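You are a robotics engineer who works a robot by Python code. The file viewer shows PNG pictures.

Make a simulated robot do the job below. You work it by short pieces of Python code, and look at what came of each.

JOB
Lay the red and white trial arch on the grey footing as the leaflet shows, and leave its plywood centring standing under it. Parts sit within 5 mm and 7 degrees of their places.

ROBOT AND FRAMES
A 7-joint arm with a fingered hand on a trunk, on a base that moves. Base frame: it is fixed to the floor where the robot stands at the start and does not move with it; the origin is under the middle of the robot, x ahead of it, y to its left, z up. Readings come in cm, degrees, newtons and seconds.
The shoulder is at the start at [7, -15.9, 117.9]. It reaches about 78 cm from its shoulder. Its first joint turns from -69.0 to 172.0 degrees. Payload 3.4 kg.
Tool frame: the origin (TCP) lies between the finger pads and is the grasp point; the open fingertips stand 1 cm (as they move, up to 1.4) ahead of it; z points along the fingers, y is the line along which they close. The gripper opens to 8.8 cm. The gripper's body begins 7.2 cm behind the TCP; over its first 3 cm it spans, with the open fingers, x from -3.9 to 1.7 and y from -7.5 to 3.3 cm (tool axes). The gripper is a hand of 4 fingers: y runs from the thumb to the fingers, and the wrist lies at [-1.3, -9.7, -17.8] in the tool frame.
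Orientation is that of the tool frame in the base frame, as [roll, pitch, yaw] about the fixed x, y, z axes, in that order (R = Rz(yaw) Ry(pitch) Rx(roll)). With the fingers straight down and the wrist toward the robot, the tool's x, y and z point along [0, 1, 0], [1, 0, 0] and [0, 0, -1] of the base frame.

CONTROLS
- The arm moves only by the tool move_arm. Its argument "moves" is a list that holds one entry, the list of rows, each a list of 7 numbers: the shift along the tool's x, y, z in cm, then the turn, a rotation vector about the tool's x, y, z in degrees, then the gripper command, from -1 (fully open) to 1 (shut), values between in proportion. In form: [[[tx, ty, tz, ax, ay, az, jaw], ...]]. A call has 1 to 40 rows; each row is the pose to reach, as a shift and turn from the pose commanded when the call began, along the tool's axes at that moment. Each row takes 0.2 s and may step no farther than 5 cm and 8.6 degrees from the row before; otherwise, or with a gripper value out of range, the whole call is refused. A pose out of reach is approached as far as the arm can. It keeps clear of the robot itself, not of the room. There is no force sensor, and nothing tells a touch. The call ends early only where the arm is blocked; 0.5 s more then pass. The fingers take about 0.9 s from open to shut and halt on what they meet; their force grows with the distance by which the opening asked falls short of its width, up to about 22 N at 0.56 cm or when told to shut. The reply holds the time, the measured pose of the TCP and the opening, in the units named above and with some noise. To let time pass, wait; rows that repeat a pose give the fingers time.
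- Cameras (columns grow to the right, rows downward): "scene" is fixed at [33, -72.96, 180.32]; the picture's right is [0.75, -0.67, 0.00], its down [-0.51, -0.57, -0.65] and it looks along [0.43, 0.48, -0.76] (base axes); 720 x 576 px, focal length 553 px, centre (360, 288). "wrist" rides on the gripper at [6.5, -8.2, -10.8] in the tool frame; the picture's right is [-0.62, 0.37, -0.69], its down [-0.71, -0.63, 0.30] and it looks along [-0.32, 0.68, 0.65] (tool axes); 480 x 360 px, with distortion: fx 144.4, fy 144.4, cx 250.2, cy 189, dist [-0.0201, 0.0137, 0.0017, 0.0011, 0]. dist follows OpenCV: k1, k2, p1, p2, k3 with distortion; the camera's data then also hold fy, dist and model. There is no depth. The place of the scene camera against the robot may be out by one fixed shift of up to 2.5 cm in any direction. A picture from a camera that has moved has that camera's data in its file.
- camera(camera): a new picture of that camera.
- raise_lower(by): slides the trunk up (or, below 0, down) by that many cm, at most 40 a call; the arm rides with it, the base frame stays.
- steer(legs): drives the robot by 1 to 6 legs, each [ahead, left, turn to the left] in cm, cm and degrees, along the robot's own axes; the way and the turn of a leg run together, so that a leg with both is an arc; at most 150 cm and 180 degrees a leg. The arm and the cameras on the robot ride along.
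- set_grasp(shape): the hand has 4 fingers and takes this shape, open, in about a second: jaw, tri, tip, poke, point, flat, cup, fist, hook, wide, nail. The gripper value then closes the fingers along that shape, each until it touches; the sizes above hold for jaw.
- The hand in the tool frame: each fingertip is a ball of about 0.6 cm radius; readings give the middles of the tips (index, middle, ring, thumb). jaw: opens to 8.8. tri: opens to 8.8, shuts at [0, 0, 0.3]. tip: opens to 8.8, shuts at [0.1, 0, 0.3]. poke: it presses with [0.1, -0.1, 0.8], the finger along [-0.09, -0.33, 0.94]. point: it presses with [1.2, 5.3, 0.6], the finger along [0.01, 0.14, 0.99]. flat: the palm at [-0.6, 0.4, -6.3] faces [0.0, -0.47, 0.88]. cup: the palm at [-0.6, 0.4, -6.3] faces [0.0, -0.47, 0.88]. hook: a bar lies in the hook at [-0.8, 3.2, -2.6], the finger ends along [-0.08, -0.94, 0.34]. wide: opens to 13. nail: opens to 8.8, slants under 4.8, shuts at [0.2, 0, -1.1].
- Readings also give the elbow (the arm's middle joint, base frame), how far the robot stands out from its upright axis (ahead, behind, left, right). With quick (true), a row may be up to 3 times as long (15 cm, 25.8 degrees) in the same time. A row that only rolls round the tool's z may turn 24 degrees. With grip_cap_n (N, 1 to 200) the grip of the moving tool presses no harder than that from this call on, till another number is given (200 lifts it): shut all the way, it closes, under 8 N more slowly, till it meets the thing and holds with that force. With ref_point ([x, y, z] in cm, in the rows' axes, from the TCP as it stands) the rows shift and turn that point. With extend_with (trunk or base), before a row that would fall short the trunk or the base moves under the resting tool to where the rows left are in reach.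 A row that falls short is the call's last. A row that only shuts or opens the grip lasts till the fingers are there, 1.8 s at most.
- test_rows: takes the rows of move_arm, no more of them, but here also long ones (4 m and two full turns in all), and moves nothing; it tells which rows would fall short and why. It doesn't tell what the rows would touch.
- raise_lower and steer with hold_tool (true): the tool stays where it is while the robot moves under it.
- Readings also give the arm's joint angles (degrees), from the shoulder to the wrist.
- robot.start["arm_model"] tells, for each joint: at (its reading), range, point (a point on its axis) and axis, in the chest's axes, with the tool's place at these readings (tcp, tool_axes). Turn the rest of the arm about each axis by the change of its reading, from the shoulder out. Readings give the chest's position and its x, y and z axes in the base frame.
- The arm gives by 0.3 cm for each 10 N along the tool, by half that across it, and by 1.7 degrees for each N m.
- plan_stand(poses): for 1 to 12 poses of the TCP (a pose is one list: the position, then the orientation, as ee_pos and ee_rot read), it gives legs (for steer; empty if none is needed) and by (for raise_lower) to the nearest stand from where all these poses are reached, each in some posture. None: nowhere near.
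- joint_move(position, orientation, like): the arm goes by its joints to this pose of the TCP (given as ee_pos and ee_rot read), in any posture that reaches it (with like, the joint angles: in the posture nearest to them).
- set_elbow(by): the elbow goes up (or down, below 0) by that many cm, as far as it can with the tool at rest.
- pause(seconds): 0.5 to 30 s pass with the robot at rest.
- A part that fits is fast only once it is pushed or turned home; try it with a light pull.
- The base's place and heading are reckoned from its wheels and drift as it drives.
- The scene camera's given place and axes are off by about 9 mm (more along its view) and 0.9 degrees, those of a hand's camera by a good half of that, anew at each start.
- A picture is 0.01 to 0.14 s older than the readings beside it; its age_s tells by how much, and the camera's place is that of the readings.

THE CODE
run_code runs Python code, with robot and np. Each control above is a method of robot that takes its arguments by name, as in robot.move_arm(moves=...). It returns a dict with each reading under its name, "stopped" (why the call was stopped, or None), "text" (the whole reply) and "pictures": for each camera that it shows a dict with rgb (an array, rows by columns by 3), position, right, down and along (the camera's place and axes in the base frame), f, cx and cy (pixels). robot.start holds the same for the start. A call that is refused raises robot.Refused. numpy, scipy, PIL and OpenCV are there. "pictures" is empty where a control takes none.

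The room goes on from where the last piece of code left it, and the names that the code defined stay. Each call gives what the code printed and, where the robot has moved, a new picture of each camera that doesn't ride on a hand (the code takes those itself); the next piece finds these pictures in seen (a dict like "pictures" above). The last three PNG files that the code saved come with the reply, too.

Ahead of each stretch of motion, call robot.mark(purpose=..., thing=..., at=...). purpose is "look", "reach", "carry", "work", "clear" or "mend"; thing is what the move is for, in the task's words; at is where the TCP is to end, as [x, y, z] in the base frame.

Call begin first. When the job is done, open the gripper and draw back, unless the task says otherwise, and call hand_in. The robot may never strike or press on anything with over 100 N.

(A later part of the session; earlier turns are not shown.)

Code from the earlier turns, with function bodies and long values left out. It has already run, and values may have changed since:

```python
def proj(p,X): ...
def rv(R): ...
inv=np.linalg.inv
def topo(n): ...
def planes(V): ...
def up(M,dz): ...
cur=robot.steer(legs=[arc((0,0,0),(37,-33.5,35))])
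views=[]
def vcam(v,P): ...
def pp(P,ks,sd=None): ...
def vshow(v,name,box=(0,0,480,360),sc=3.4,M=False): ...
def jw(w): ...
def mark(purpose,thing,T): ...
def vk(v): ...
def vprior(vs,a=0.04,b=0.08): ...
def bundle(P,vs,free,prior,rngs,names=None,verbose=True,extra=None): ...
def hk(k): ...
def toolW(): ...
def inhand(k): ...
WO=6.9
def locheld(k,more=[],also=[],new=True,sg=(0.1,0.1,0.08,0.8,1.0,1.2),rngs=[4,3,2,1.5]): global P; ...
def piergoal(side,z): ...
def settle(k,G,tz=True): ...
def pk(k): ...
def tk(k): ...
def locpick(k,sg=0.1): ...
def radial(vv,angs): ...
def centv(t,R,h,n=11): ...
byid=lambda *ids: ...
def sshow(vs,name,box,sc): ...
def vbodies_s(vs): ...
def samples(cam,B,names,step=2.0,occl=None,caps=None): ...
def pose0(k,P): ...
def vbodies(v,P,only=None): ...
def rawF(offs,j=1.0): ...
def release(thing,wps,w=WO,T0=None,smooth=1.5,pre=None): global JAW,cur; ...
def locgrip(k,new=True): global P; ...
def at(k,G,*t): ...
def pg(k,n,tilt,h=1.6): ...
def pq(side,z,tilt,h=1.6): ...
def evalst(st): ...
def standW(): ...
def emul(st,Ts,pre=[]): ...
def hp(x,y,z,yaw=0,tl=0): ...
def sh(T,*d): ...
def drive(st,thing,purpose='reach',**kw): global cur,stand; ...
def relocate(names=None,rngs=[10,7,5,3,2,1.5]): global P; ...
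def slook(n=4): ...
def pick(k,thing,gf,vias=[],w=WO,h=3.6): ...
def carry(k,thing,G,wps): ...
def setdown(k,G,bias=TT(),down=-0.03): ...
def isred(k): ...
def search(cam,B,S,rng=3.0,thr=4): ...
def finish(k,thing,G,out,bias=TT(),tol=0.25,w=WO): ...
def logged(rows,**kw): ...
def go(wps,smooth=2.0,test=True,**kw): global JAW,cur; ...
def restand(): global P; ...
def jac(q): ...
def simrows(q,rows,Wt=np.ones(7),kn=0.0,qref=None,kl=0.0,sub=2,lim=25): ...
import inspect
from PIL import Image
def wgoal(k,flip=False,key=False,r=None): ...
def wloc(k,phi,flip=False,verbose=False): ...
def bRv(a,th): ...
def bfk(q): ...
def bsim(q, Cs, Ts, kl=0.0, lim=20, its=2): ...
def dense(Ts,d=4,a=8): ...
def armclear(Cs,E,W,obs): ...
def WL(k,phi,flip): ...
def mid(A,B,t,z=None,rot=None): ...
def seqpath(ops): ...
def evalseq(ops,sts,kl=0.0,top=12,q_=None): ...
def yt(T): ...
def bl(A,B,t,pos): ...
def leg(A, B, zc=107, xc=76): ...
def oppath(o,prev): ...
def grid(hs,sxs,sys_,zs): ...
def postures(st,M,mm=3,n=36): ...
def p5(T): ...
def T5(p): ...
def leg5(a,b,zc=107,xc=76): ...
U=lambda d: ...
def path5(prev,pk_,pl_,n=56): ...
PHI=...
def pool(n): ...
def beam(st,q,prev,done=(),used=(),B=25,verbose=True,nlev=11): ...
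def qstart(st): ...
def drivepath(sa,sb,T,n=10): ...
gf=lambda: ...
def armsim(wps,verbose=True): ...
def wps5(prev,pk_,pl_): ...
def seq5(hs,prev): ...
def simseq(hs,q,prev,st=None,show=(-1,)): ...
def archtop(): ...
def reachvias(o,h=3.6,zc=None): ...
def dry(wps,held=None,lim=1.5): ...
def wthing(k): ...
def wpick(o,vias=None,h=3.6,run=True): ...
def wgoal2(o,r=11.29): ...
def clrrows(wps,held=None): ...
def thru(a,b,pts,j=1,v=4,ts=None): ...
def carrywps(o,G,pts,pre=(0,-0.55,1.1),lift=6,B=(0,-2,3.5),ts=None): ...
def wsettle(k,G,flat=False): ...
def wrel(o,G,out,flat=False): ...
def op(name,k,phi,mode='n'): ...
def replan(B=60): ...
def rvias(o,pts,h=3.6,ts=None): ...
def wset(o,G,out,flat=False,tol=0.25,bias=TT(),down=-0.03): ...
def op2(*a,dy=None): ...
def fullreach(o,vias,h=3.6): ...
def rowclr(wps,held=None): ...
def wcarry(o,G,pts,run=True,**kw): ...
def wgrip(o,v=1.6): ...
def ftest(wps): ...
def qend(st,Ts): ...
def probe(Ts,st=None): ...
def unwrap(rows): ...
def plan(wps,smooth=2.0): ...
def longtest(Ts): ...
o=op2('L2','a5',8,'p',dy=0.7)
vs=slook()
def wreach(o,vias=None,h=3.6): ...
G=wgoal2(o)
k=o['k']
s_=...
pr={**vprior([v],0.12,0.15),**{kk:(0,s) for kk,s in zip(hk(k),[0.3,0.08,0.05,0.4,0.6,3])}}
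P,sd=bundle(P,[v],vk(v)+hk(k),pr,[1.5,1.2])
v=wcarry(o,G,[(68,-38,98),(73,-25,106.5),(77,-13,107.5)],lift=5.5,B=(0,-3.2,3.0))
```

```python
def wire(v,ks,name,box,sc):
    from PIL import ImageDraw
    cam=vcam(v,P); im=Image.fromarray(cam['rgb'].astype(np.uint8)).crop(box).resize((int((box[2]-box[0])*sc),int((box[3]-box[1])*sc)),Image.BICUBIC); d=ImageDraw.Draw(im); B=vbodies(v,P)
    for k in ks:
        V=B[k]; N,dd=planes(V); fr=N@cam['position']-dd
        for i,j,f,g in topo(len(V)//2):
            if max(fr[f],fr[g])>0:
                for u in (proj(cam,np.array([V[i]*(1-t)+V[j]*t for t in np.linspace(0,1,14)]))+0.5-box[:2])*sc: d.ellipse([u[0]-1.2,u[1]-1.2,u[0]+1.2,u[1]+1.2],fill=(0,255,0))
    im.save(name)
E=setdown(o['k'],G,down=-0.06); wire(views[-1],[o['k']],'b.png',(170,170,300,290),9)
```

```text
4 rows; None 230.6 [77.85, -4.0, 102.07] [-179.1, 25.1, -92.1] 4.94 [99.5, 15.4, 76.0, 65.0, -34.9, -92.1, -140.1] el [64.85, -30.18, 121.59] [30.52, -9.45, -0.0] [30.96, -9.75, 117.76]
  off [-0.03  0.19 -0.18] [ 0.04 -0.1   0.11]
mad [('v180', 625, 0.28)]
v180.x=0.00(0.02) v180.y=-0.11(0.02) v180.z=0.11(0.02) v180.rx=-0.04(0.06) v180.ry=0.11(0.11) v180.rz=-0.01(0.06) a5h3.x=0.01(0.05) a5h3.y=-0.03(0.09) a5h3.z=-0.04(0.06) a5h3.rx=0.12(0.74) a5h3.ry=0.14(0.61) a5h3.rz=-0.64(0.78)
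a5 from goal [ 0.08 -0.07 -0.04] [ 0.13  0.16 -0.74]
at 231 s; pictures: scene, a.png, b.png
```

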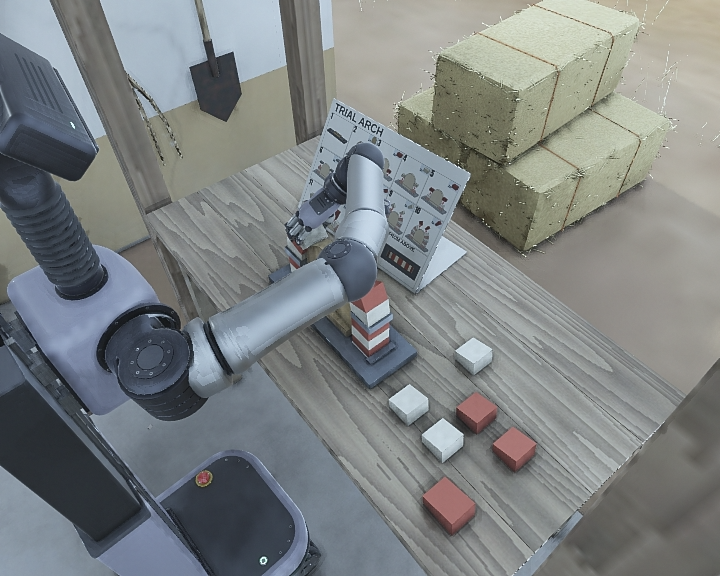

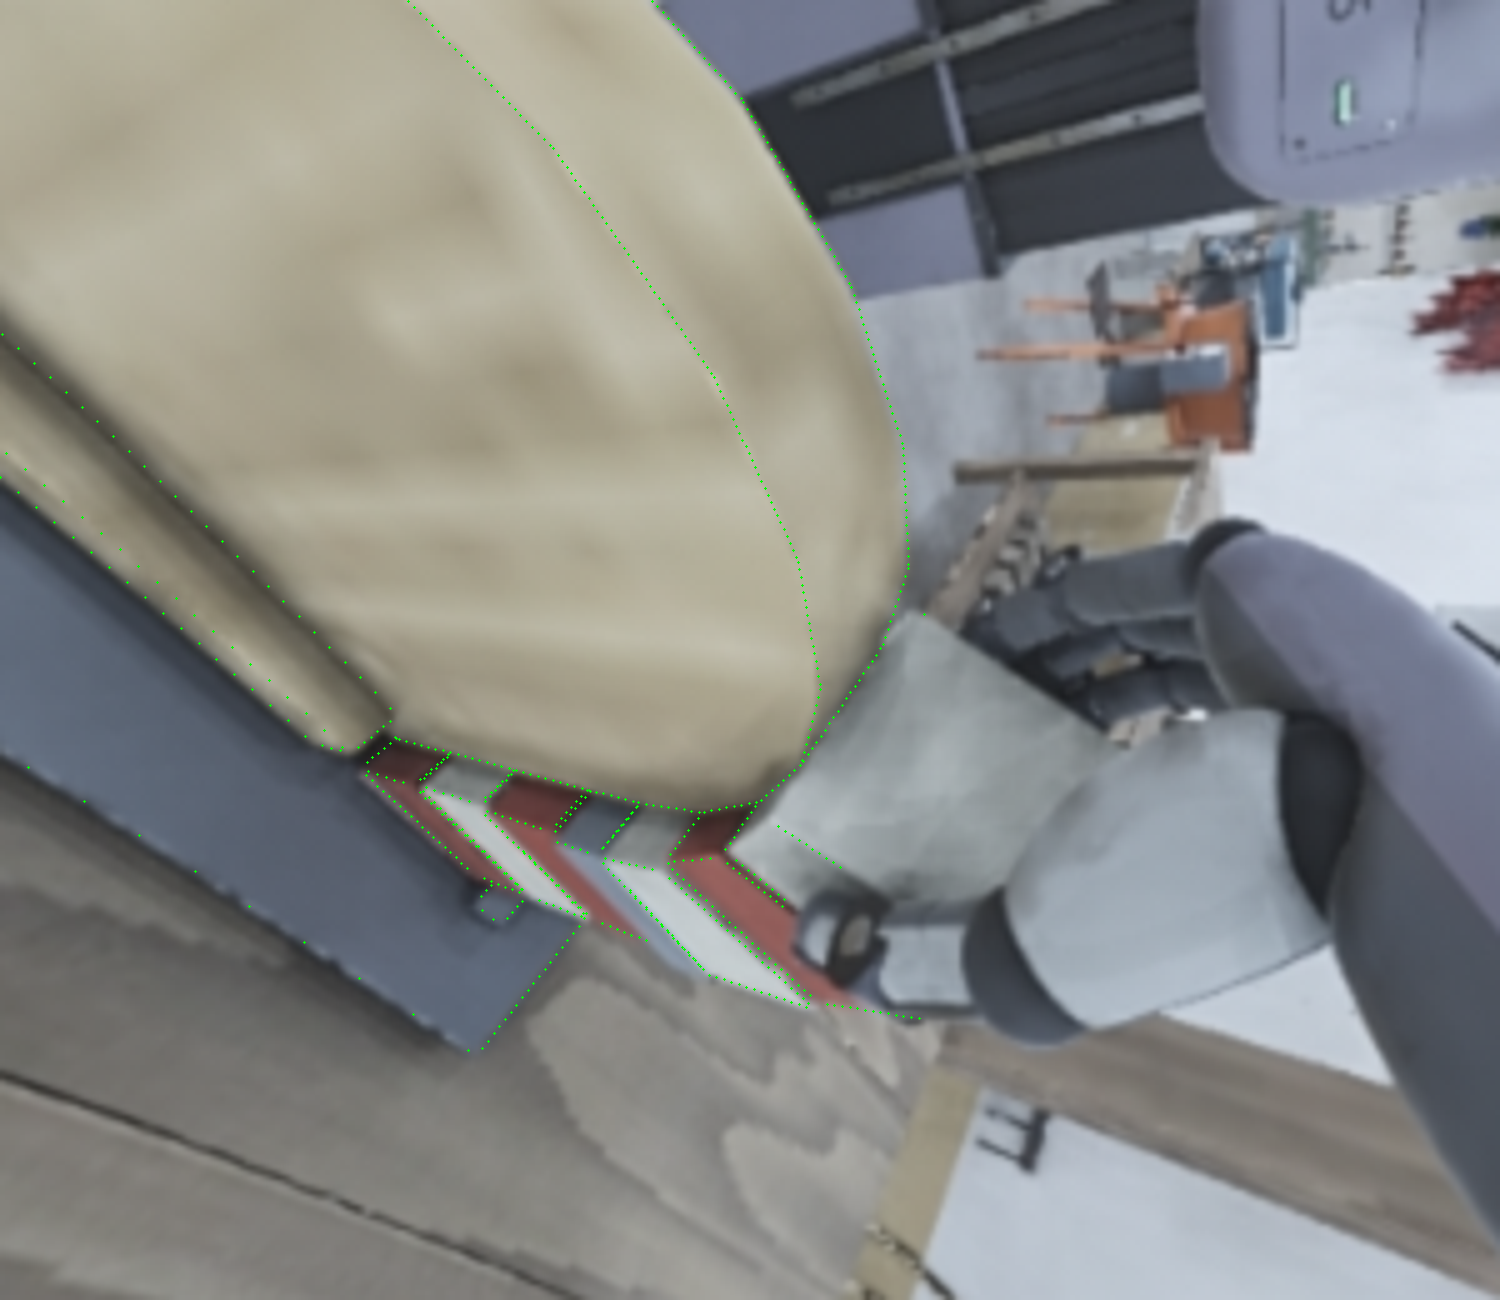

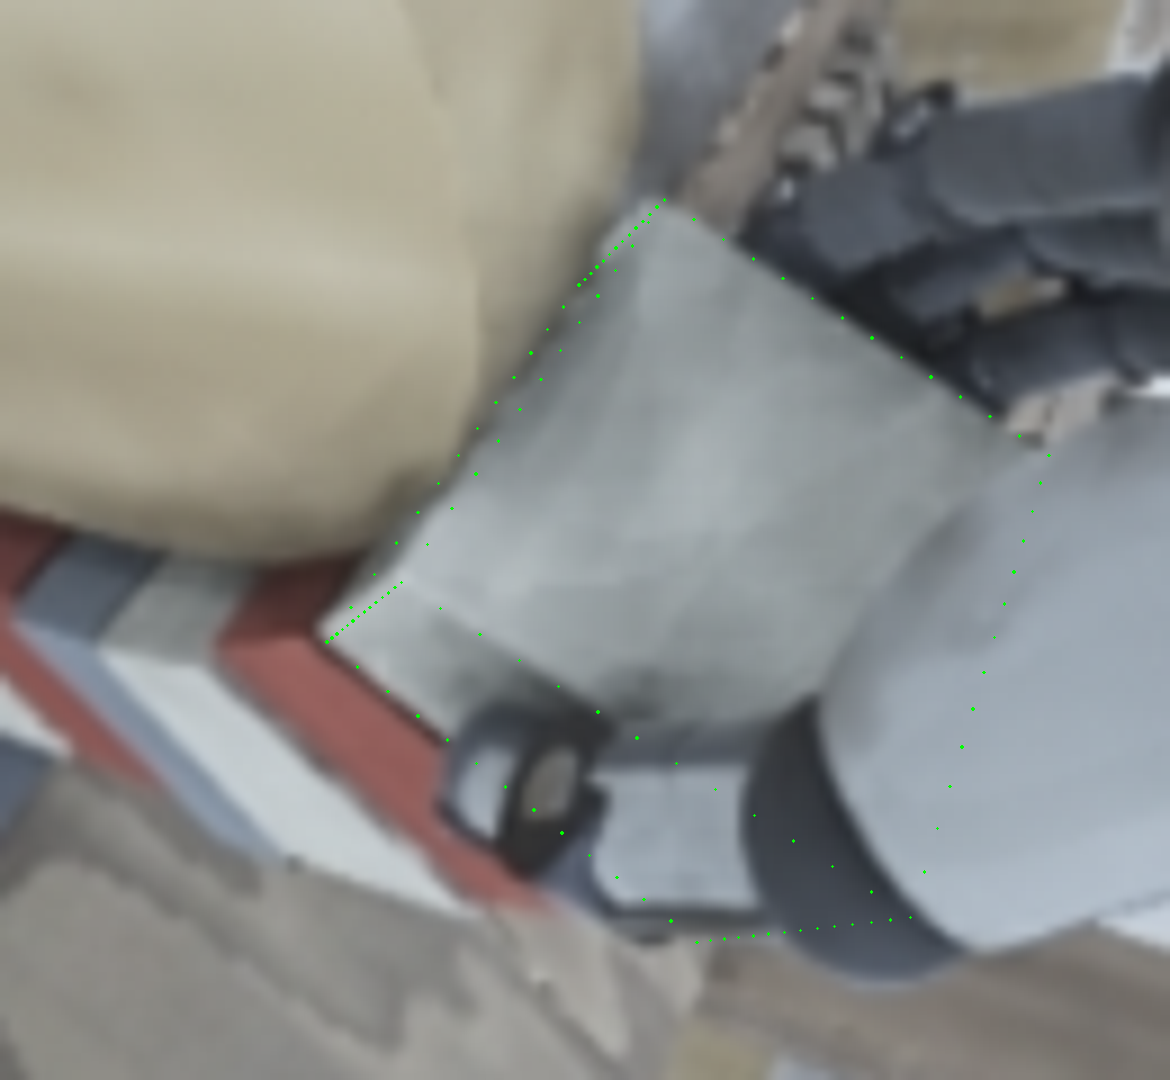

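```python
v=wrel(o,G,[((0,0.1,2.2),2.0),((0,-0.6,5.8),3)])
PHI['R2']=[(8,'n'),(16,'n'),(24,'n'),(33,'n')]; PHI['R3']=[(12,'n'),(17,'n'),(24,'n'),(33,'n')]; PHI['L3']=[(15,'p'),(22,'p'),(30,'p'),(33,'n'),(40,'n')]
S=replan()
for s in S[1:6]: print('pen %d rows %d m %d'%(s['pen'],s['rows'],s['m']),' '.join('%s:%s,%d%s(%d/%d)'%x for x in s['h']))
```

```text
clear {}
None 233.0 [77.79, -4.62, 107.71] [-179.1, 25.1, -92.1] 7.08 [104.2, 15.8, 79.3, 63.5, -32.6, -97.8, -136.7] el [64.1, -30.21, 123.84] [30.52, -9.45, -0.0] [30.91, -9.79, 117.69]
mad [('v181', 563, 0.23)]
v181.x=0.05(0.03) v181.y=-0.10(0.02) v181.z=-0.00(0.03) v181.rx=-0.11(0.07) v181.ry=0.08(0.11) v181.rz=0.01(0.06) a5p.x=0.02(0.03) a5p.y=-0.01(0.05) a5p.z=-0.07(0.06) a5p.rx=-0.13(0.64) a5p.ry=-0.05(0.66) a5p.rz=-0.49(0.56)
a5 from goal [ 0.02 -0.01 -0.07] [-0.13 -0.05 -0.49]
(31.4, -9.9, 0.2, 115.5) pen 11 rows 221 m 11 R2:a2,33n(12/9) R3:b1,12n(16/6) L3:b4,15p(19/6) R4:a6,35n(11/9) L4:a4,28p(12/8) K:key,25p(11/2)
pen 157 rows 191 m 4 R2:a6,33n(13/9) L3:b4,15p(17/6) R3:b1,12n(17/6) L4:a4,36n(8/8) R4:a2,35n(7/9) K:key,36n(4/0)
at 233 s; pictures: scene, b.png
```

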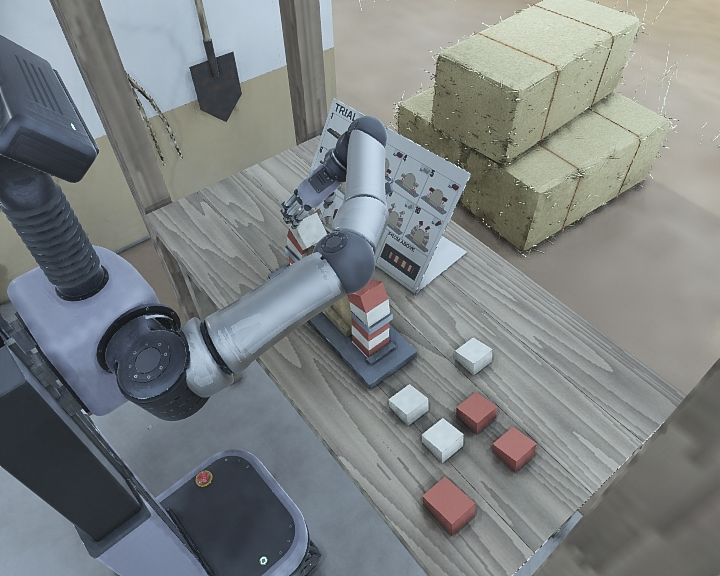

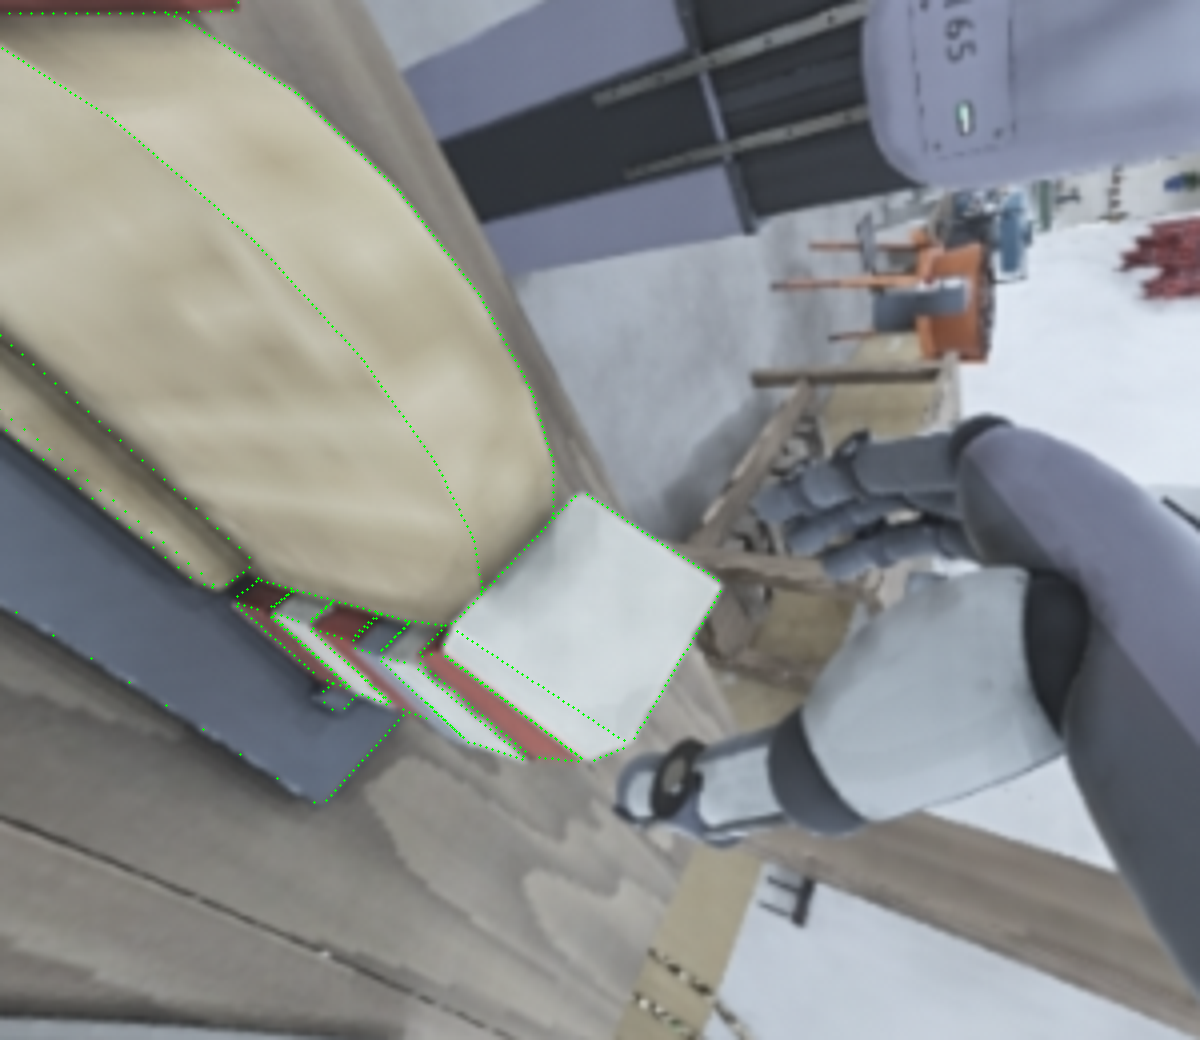

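```python
o=op2('R2','a2',28,'n'); print(o['l'][:3,3]); simseq([('R2','a2',28,'n'),('R3','b1',12,'n'),('L3','b4',15,'p'),('R4','a6',35,'n'),('L4','a4',28,'p'),('K','key',28,'p')],np.array(cur['joint angles']),p5(toolW())-U(4))
vias=rvias(o,[(78.3,-13,106.5),(77,-25,106),(75,-35,98)])
v=wreach(o,vias)
```

```text
[0.   0.35 2.15]
('R2', 'a2', 28, 'n') min 12.0 joint 4 at [ 76. -28.  99.  -3.  10.] q [ 135.   77.   45.  132. -114.  -56.   68.] end [ 131.   45.   51.  127. -112.  -66.   87.] el [ 56. -44. 128.] err 0.0
('R3', 'b1', 12, 'n') min 18.0 joint 4 at [ 78. -20. 102.  -3.  -5.] q [ 133.   45.   52.  126. -109.  -67.   85.] end [ 130.   15.   52.  114. -102.  -87.   82.] el [ 61. -31. 132.] err 0.0
('L3', 'b4', 15, 'p') min 20.0 joint 4 at [ 79. -30. 103.  -3. -21.] q [ 139.   51.   43.  124. -113.  -73.   68.] end [ 103.   23.   72.   69.  -26.  -90. -149.] el [ 65. -34. 120.] err 0.0
('R4', 'a6', 35, 'n') min 12.0 joint 4 at [ 76. -30. 101.  -3.  -1.] q [ 125.   75.   60.  132. -115.  -70.   64.] end [ 123.   20.   65.  112. -105.  -94.   80.] el [ 62. -33. 129.] err 0.0
('L4', 'a4', 28, 'p') min 14.0 joint 6 at [ 79.  -9. 106. 177. -37.] q [  91.   29.  100.   71.  -41. -101. -138.] end [  88.   30.   99.   72.  -43.  -99. -140.] el [ 64. -37. 115.] err 0.0
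('K', 'key', 28, 'p') min 13.0 joint 6 at [ 79.  -9. 107. 177. -37.] q [  92.   29.  100.   70.  -41. -102. -137.] end [  87.   39.   98.   75.  -32.  -96. -154.] el [ 62. -41. 114.] err 0.0
arm {'leaf': 23.0, 'postR': 15.9, 'postL': 56.9, 'table': 15.6, 'arch': 11.2} margin 17.0 end [121.  99.  34. 113. -88. -25.  19.] elbow [ 37. -54. 112.] min elbow z 112.0
ti>a5 1.8 | ti>a5 2.2 | ti>a5 3.1 | - | - | - | - | - | - | ti>b2 3.5 | ti>b2 3.5 | - | - | ti>b2 2.2 | ti>b2 1.4 | ti>b2 2.0 | ti>a3 2.6 | ti>a3 3.4 | - | - | - | - | - | - | ti>a2 2.3 | ti>a2 0.8 | ti>a2 0.7
every row is in reach
Traceback (most recent call last):
  File "code130", line 3, in <module>
    v=wreach(o,vias)
  File "code125", line 6, in wreach
    if c[2:-2].min()<1.8 or c.min()<0.45 or min(cl.values())<1: raise RuntimeError('too close')
                                                                ^^^^^^^^^^^^^^^^^^^^^^^^^^^^^^^
RuntimeError: too close
at 233 s; pictures: scene
```

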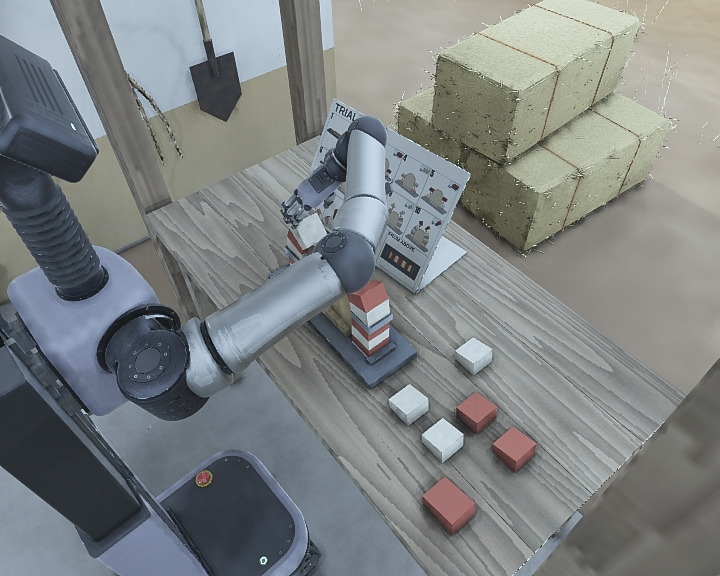

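```python
vias=rvias(o,[(78.3,-13,106.7),(77,-26.5,106.3),(75,-36,98.5)])
v=wreach(o,vias)
```

```text
arm {'leaf': 23.1, 'postR': 15.9, 'postL': 56.9, 'table': 15.6, 'arch': 11.2} margin 17.0 end [121.  99.  34. 113. -88. -25.  19.] elbow [ 37. -54. 112.] min elbow z 112.0
ti>a5 1.8 | ti>a5 2.2 | ti>a5 3.2 | - | - | - | - | - | - | ti>b2 3.5 | - | - | - | ti>b2 2.4 | ti>b2 2.2 | ti>b2 3.1 | ti>a3 3.4 | - | - | - | - | - | - | - | ti>a2 2.3 | ti>a2 0.8 | ti>a2 0.7
every row is in reach
27 rows; None 238.8 [73.16, -38.33, 87.8] [179.9, -28.4, 87.1] 7.08 [120.9, 98.9, 33.3, 112.8, -87.6, -24.0, 18.4] el [36.45, -52.86, 114.91] [30.52, -9.45, -0.0] [30.9, -9.94, 118.16]
  off [-0.04  0.15  0.01] [ 0.18  0.56 -0.28]
mad [('v182', 861, 0.26)]
v182.x=-0.04(0.02) v182.y=-0.07(0.01) v182.z=-0.07(0.02) v182.rx=-0.04(0.07) v182.ry=-0.03(0.08) v182.rz=-0.02(0.06) a2.x=73.96(0.03) a2.y=-38.91(0.03) a2.a=-3.39(0.62)
to go [-0.08  0.1  -3.62] [-0.24 -0.53  0.49] [[0.46, 3.99, 0.36], [-1.0, 3.98, 0.2], [-2.29, 4.09, 0.0], [-0.06, -4.1, 0.29]]
at 239 s; pictures: scene, a.png
```

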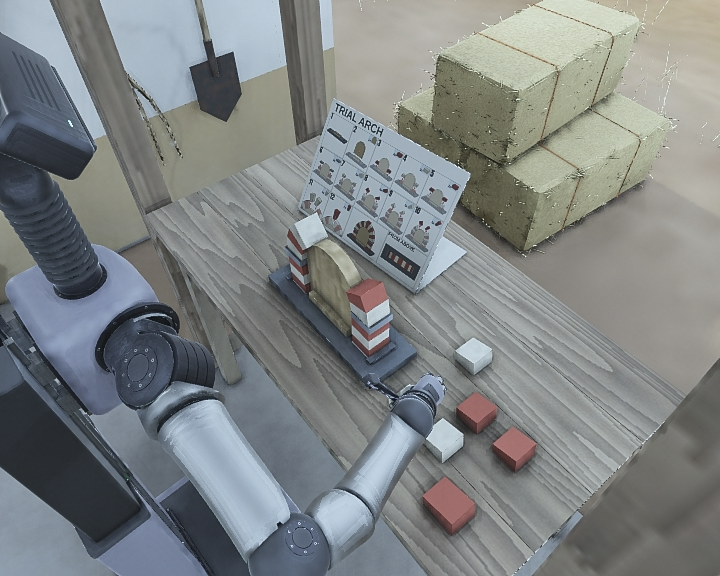

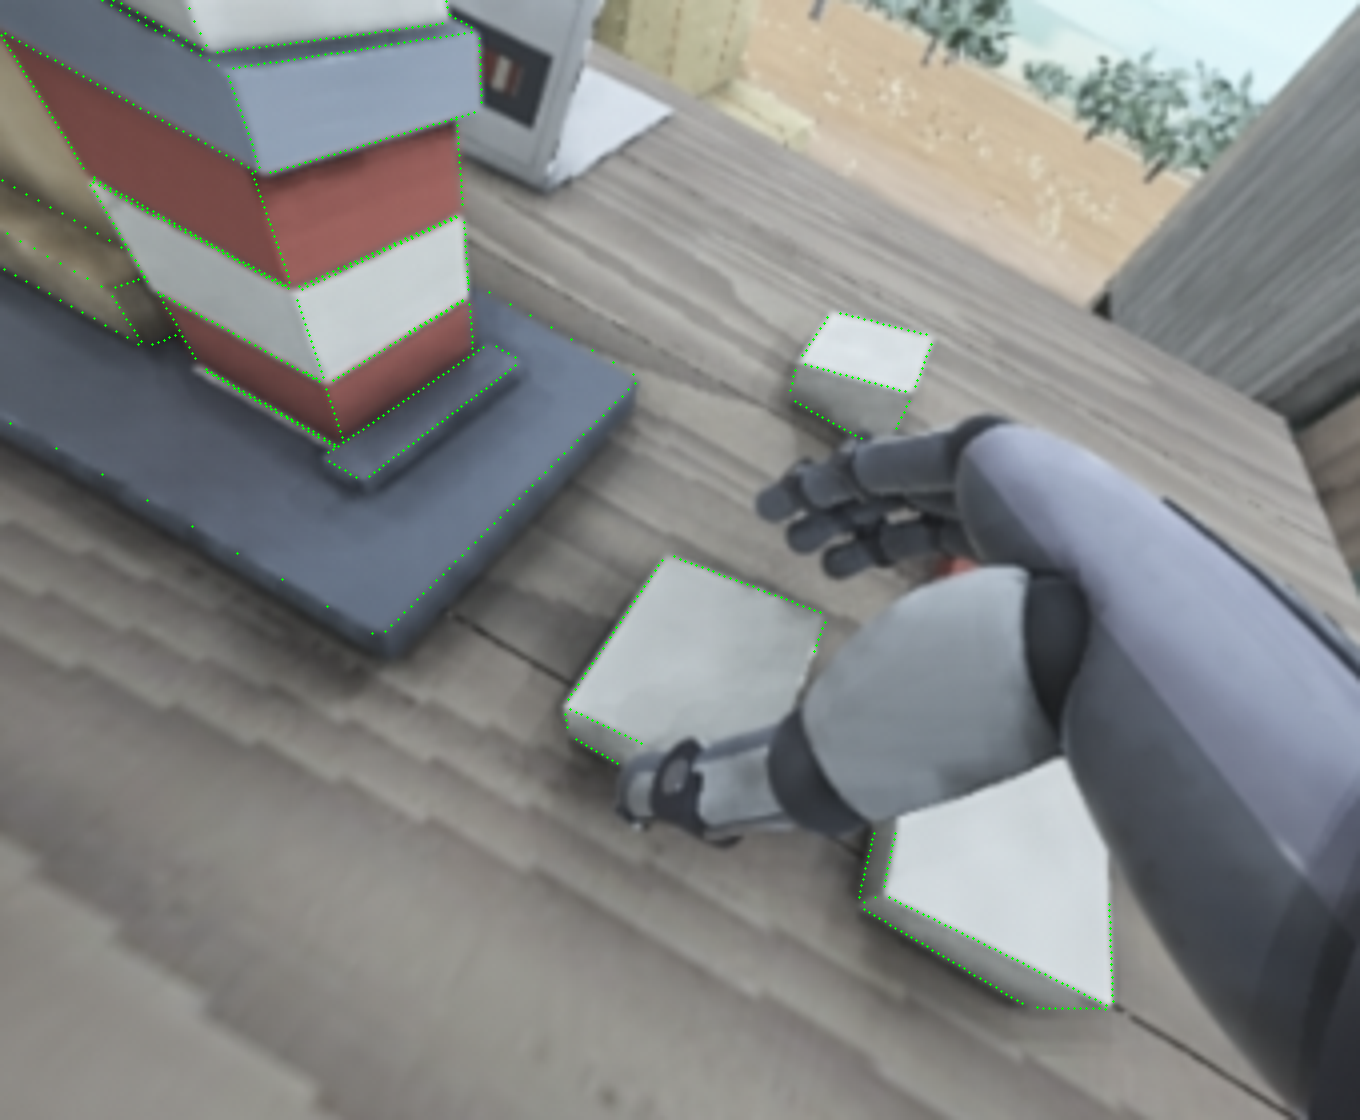

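```python
v=wgrip(o); G=wgoal2(o)
v=wcarry(o,G,[(75.5,-36,98),(77,-30.5,104)],lift=5.5,B=(0,-3.4,3.0))
```

```text
None 242.4 [73.19, -38.18, 84.1] [180.0, -27.6, 86.6] 4.97 [118.8, 91.5, 25.6, 109.5, -86.3, -12.7, 19.5] el [39.14, -53.59, 115.53] [30.52, -9.45, -0.0] [30.92, -9.9, 117.92]
[[0.47, 3.05, 0.35], [-1.0, 2.96, 0.24], [-2.27, 3.01, 0.08], [0.0, -3.25, 0.36]]
  off [-0.04  0.14 -0.01] [ 0.04 -0.19 -0.11]
mad [('v183', 819, 0.2)]
v183.x=0.02(0.01) v183.y=-0.03(0.01) v183.z=0.13(0.01) v183.rx=-0.06(0.08) v183.ry=-0.04(0.06) v183.rz=0.02(0.05) a2h.x=-0.03(0.04) a2h.y=-0.01(0.02) a2h.z=-0.01(0.04) a2h.rx=0.04(0.39) a2h.ry=0.26(0.44) a2h.rz=-0.95(0.48)
grasp [0.13 0.4  2.04] planned [0.   0.35 2.15]
arm {'leaf': 38.3, 'postR': 16.1, 'postL': 61.8, 'table': 12.5, 'arch': 10.4} margin 15.0 end [ 127.   48.   58.  126. -111.  -70.   82.] elbow [ 56. -45. 127.] min elbow z 112.0
fi>a6 1.9 | fi>a6 2.0 | fi>a6 3.1 | - | - | - | - | - | HE>b2 2.8 | HE>b2 1.1 | HE>b2 1.6 | HE>b2 2.0 | HE>c 1.2 | HE>c 0.8
(14, 'every row is in reach')
Traceback (most recent call last):
  File "code132", line 2, in <module>
    v=wcarry(o,G,[(75.5,-36,98),(77,-30.5,104)],lift=5.5,B=(0,-3.4,3.0))
  File "code110", line 9, in wcarry
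    if c[4:-3].min()<1.5 or c.min()<0.4 or min(cl.values())<1: raise RuntimeError('too close')
                                                               ^^^^^^^^^^^^^^^^^^^^^^^^^^^^^^^
RuntimeError: too close
at 242 s; pictures: scene, b.png
```

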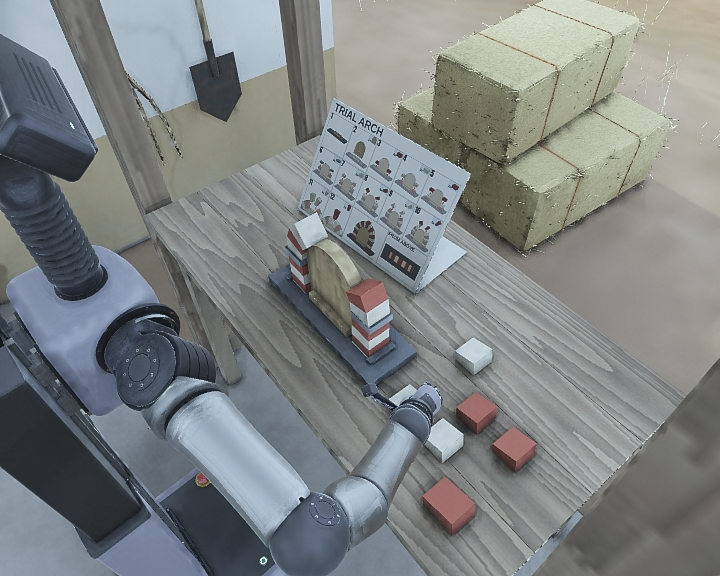

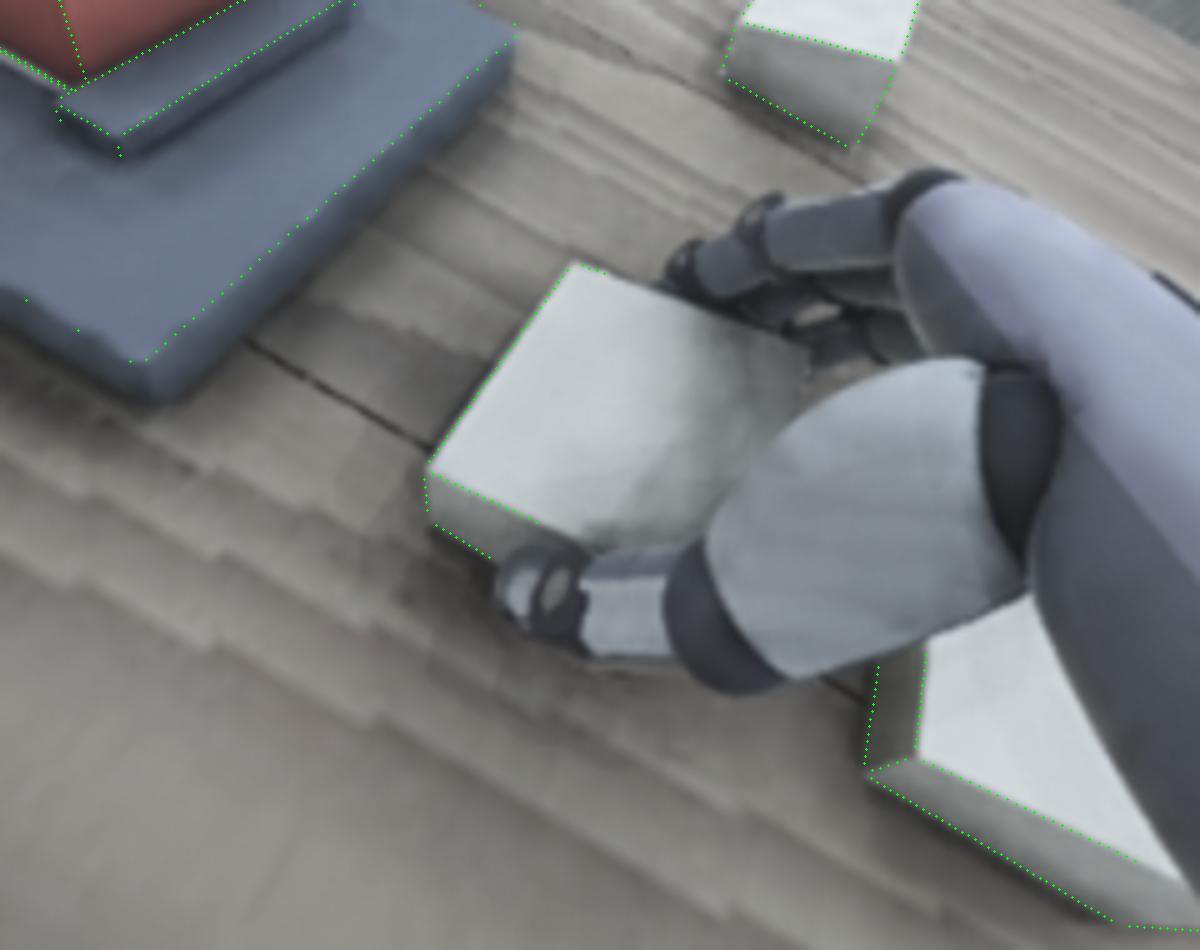

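```python
v=wcarry(o,G,[(75.5,-36,98.5),(77,-30,105.6)],lift=5.5,B=(0,-3.6,3.2))
```

```text
arm {'leaf': 38.3, 'postR': 16.1, 'postL': 61.8, 'table': 12.5, 'arch': 10.4} margin 16.0 end [ 126.   48.   58.  126. -111.  -70.   82.] elbow [ 56. -45. 127.] min elbow z 112.0
fi>a6 1.9 | fi>a6 2.1 | fi>a6 3.1 | - | - | - | - | - | HE>b2 3.2 | HE>b2 1.5 | HE>b2 2.2 | HE>b2 2.1 | HE>c 1.2 | HE>c 0.8
(14, 'every row is in reach')
{('tip', 'table'): (0.86, 0), ('HELD', 'table'): (0.47, 0), ('HELD', 'c'): (0.82, 12)}
14 rows; None 246.5 [77.34, -19.74, 103.52] [-179.6, 4.9, 87.5] 4.96 [125.4, 48.0, 59.6, 126.9, -111.6, -71.4, 82.8] el [55.28, -44.82, 128.4] [30.52, -9.45, -0.0] [30.97, -9.85, 117.93]
  off [-0.1  -0.04  0.13] [0.01 0.16 0.01]
mad [('v184', 874, 0.27)]
v184.x=0.05(0.02) v184.y=0.01(0.02) v184.z=-0.08(0.02) v184.rx=0.02(0.06) v184.ry=0.00(0.06) v184.rz=0.09(0.04) a2h2.x=0.02(0.04) a2h2.y=-0.01(0.03) a2h2.z=-0.03(0.05) a2h2.rx=0.23(0.69) a2h2.ry=0.04(0.51) a2h2.rz=-0.45(0.51)
a2 from goal [-0.01 -0.58  1.01] [ 0.38  0.12 -0.52]
at 247 s; pictures: scene, a.png
```

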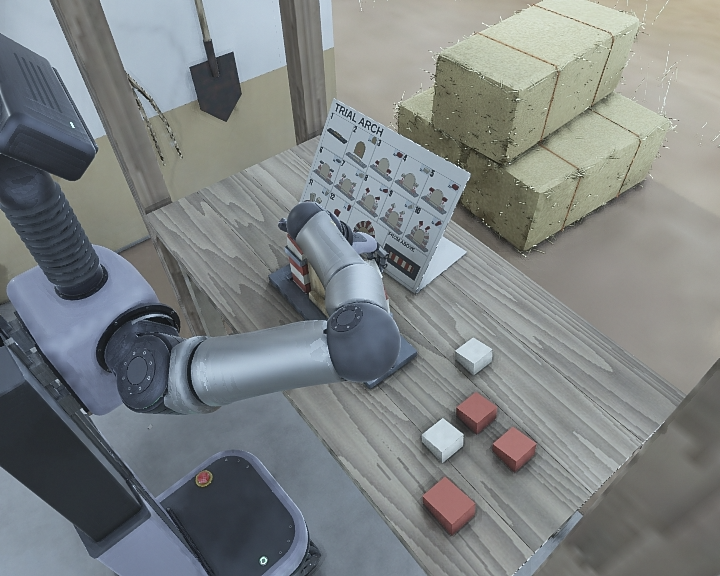

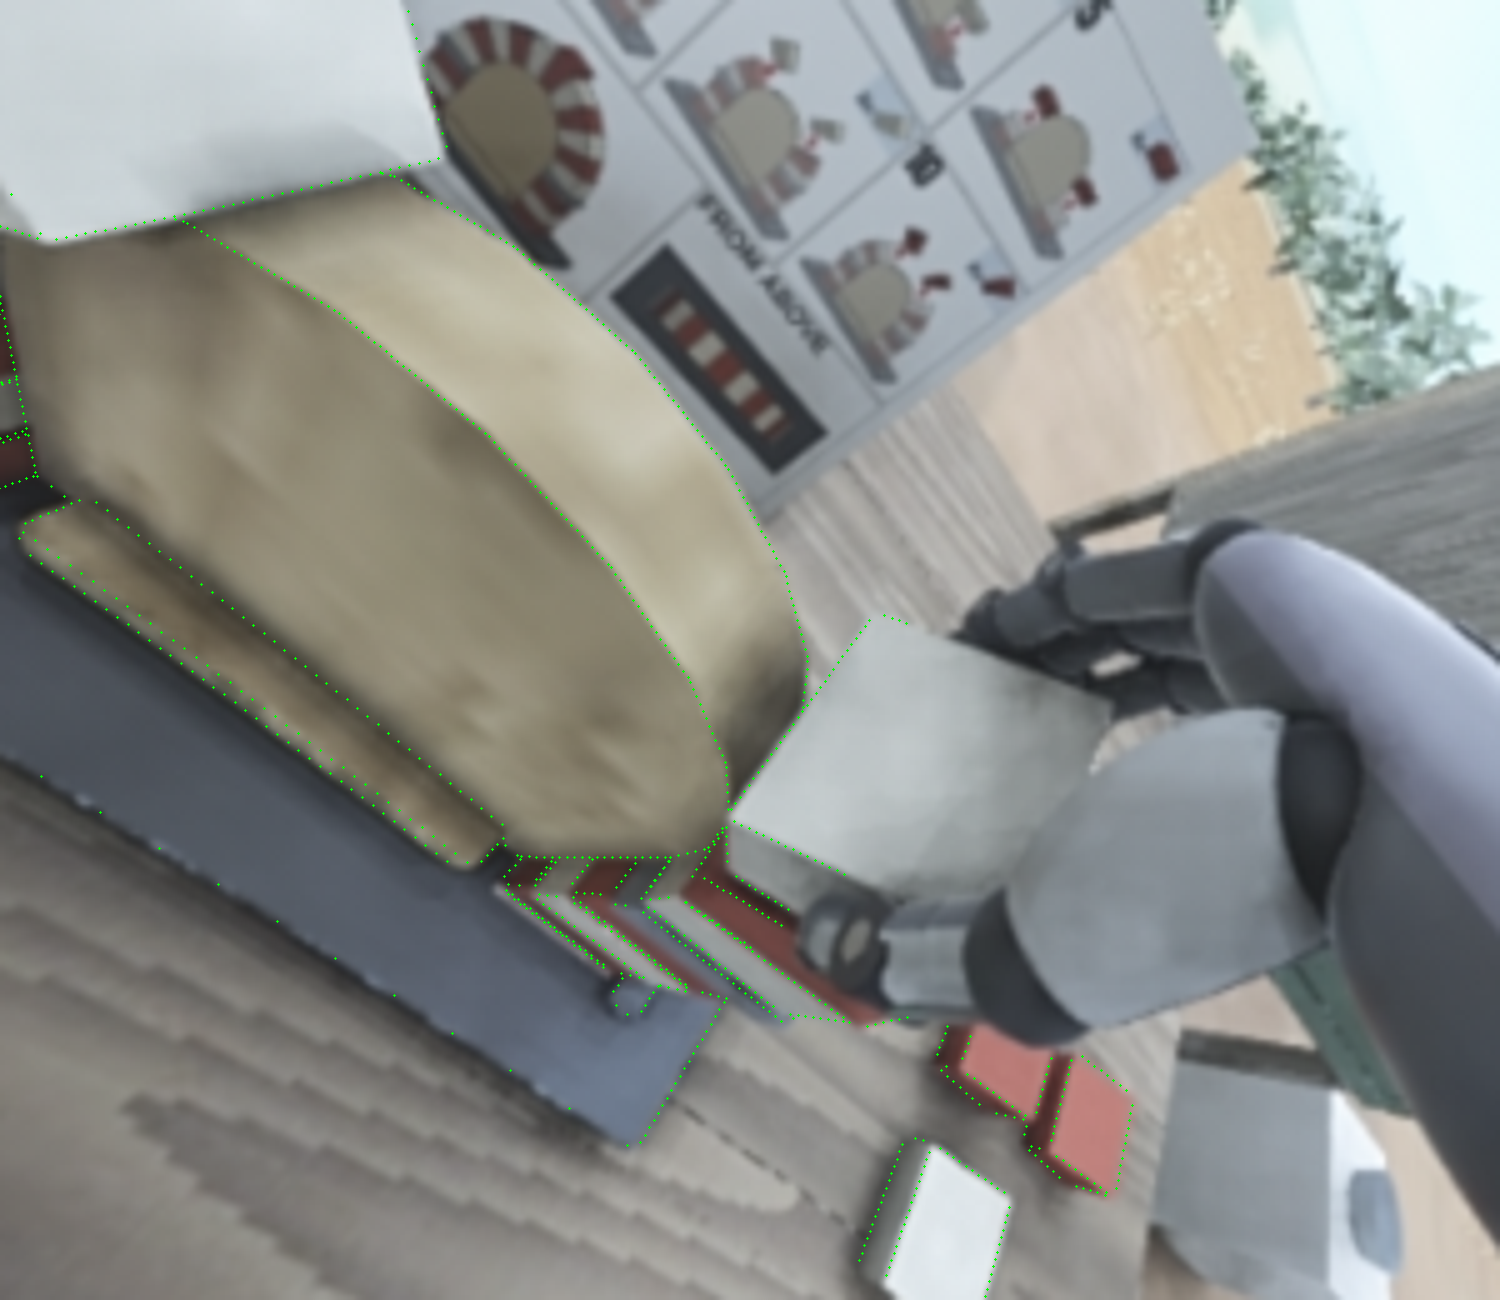

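```python
v=wset(o,G,[((0,-0.8,2.3),2.0),((0.2,-3.5,5.4,0,5),3)],down=-0.05)
S=replan(B=100)
for s in S[1:6]: print('pen %d rows %d m %d'%(s['pen'],s['rows'],s['m']),' '.join('%s:%s,%d%s(%d/%d)'%x for x in s['h']))
```

```text
5 rows; None 247.8 [77.23, -19.77, 102.38] [-179.8, 5.5, 87.8] 4.96 [124.3, 47.4, 58.4, 127.0, -113.7, -70.7, 83.7] el [55.58, -44.52, 128.33] [30.52, -9.45, -0.0] [30.97, -9.86, 117.93]
  off [ 0.06  0.1  -0.04] [-0.25 -0.24  0.04]
mad [('v185', 845, 0.25)]
v185.x=0.00(0.02) v185.y=-0.05(0.02) v185.z=-0.02(0.02) v185.rx=0.03(0.06) v185.ry=-0.01(0.06) v185.rz=0.08(0.04) a2h3.x=0.01(0.04) a2h3.y=-0.04(0.04) a2h3.z=-0.00(0.06) a2h3.rx=0.13(0.70) a2h3.ry=-0.22(0.53) a2h3.rz=-0.33(0.55)
a2 from goal [ 0.06 -0.02  0.03] [-0.11 -0.36 -0.54]
clear {}
None 250.2 [77.37, -23.16, 107.93] [-179.2, 0.4, 88.1] 6.99 [131.0, 58.3, 61.5, 125.7, -103.6, -70.3, 70.5] el [51.19, -47.89, 127.71] [30.52, -9.45, -0.0] [30.87, -9.95, 117.66]
mad [('v186', 840, 0.29)]
v186.x=-0.09(0.03) v186.y=0.01(0.02) v186.z=-0.06(0.02) v186.rx=-0.03(0.06) v186.ry=0.08(0.07) v186.rz=0.04(0.04) a2p.x=-0.01(0.03) a2p.y=-0.03(0.04) a2p.z=-0.08(0.06) a2p.rx=-0.03(0.59) a2p.ry=-0.08(0.41) a2p.rz=-0.49(0.42)
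a2 from goal [-0.01 -0.03 -0.08] [-0.03 -0.08 -0.49]
(31.4, -9.9, 0.2, 115.5) pen 9 rows 186 m 11 R3:b1,12n(17/6) L3:b4,15p(19/6) R4:a6,35n(11/9) L4:a4,28p(12/8) K:key,25p(12/2)
pen 312 rows 156 m 1 R3:b1,12n(17/6) L3:b4,15p(19/6) R4:a6,35n(11/9) L4:a4,36n(1/8) K:key,36n(1/0)
at 250 s; pictures: scene, a.png, b.png
```

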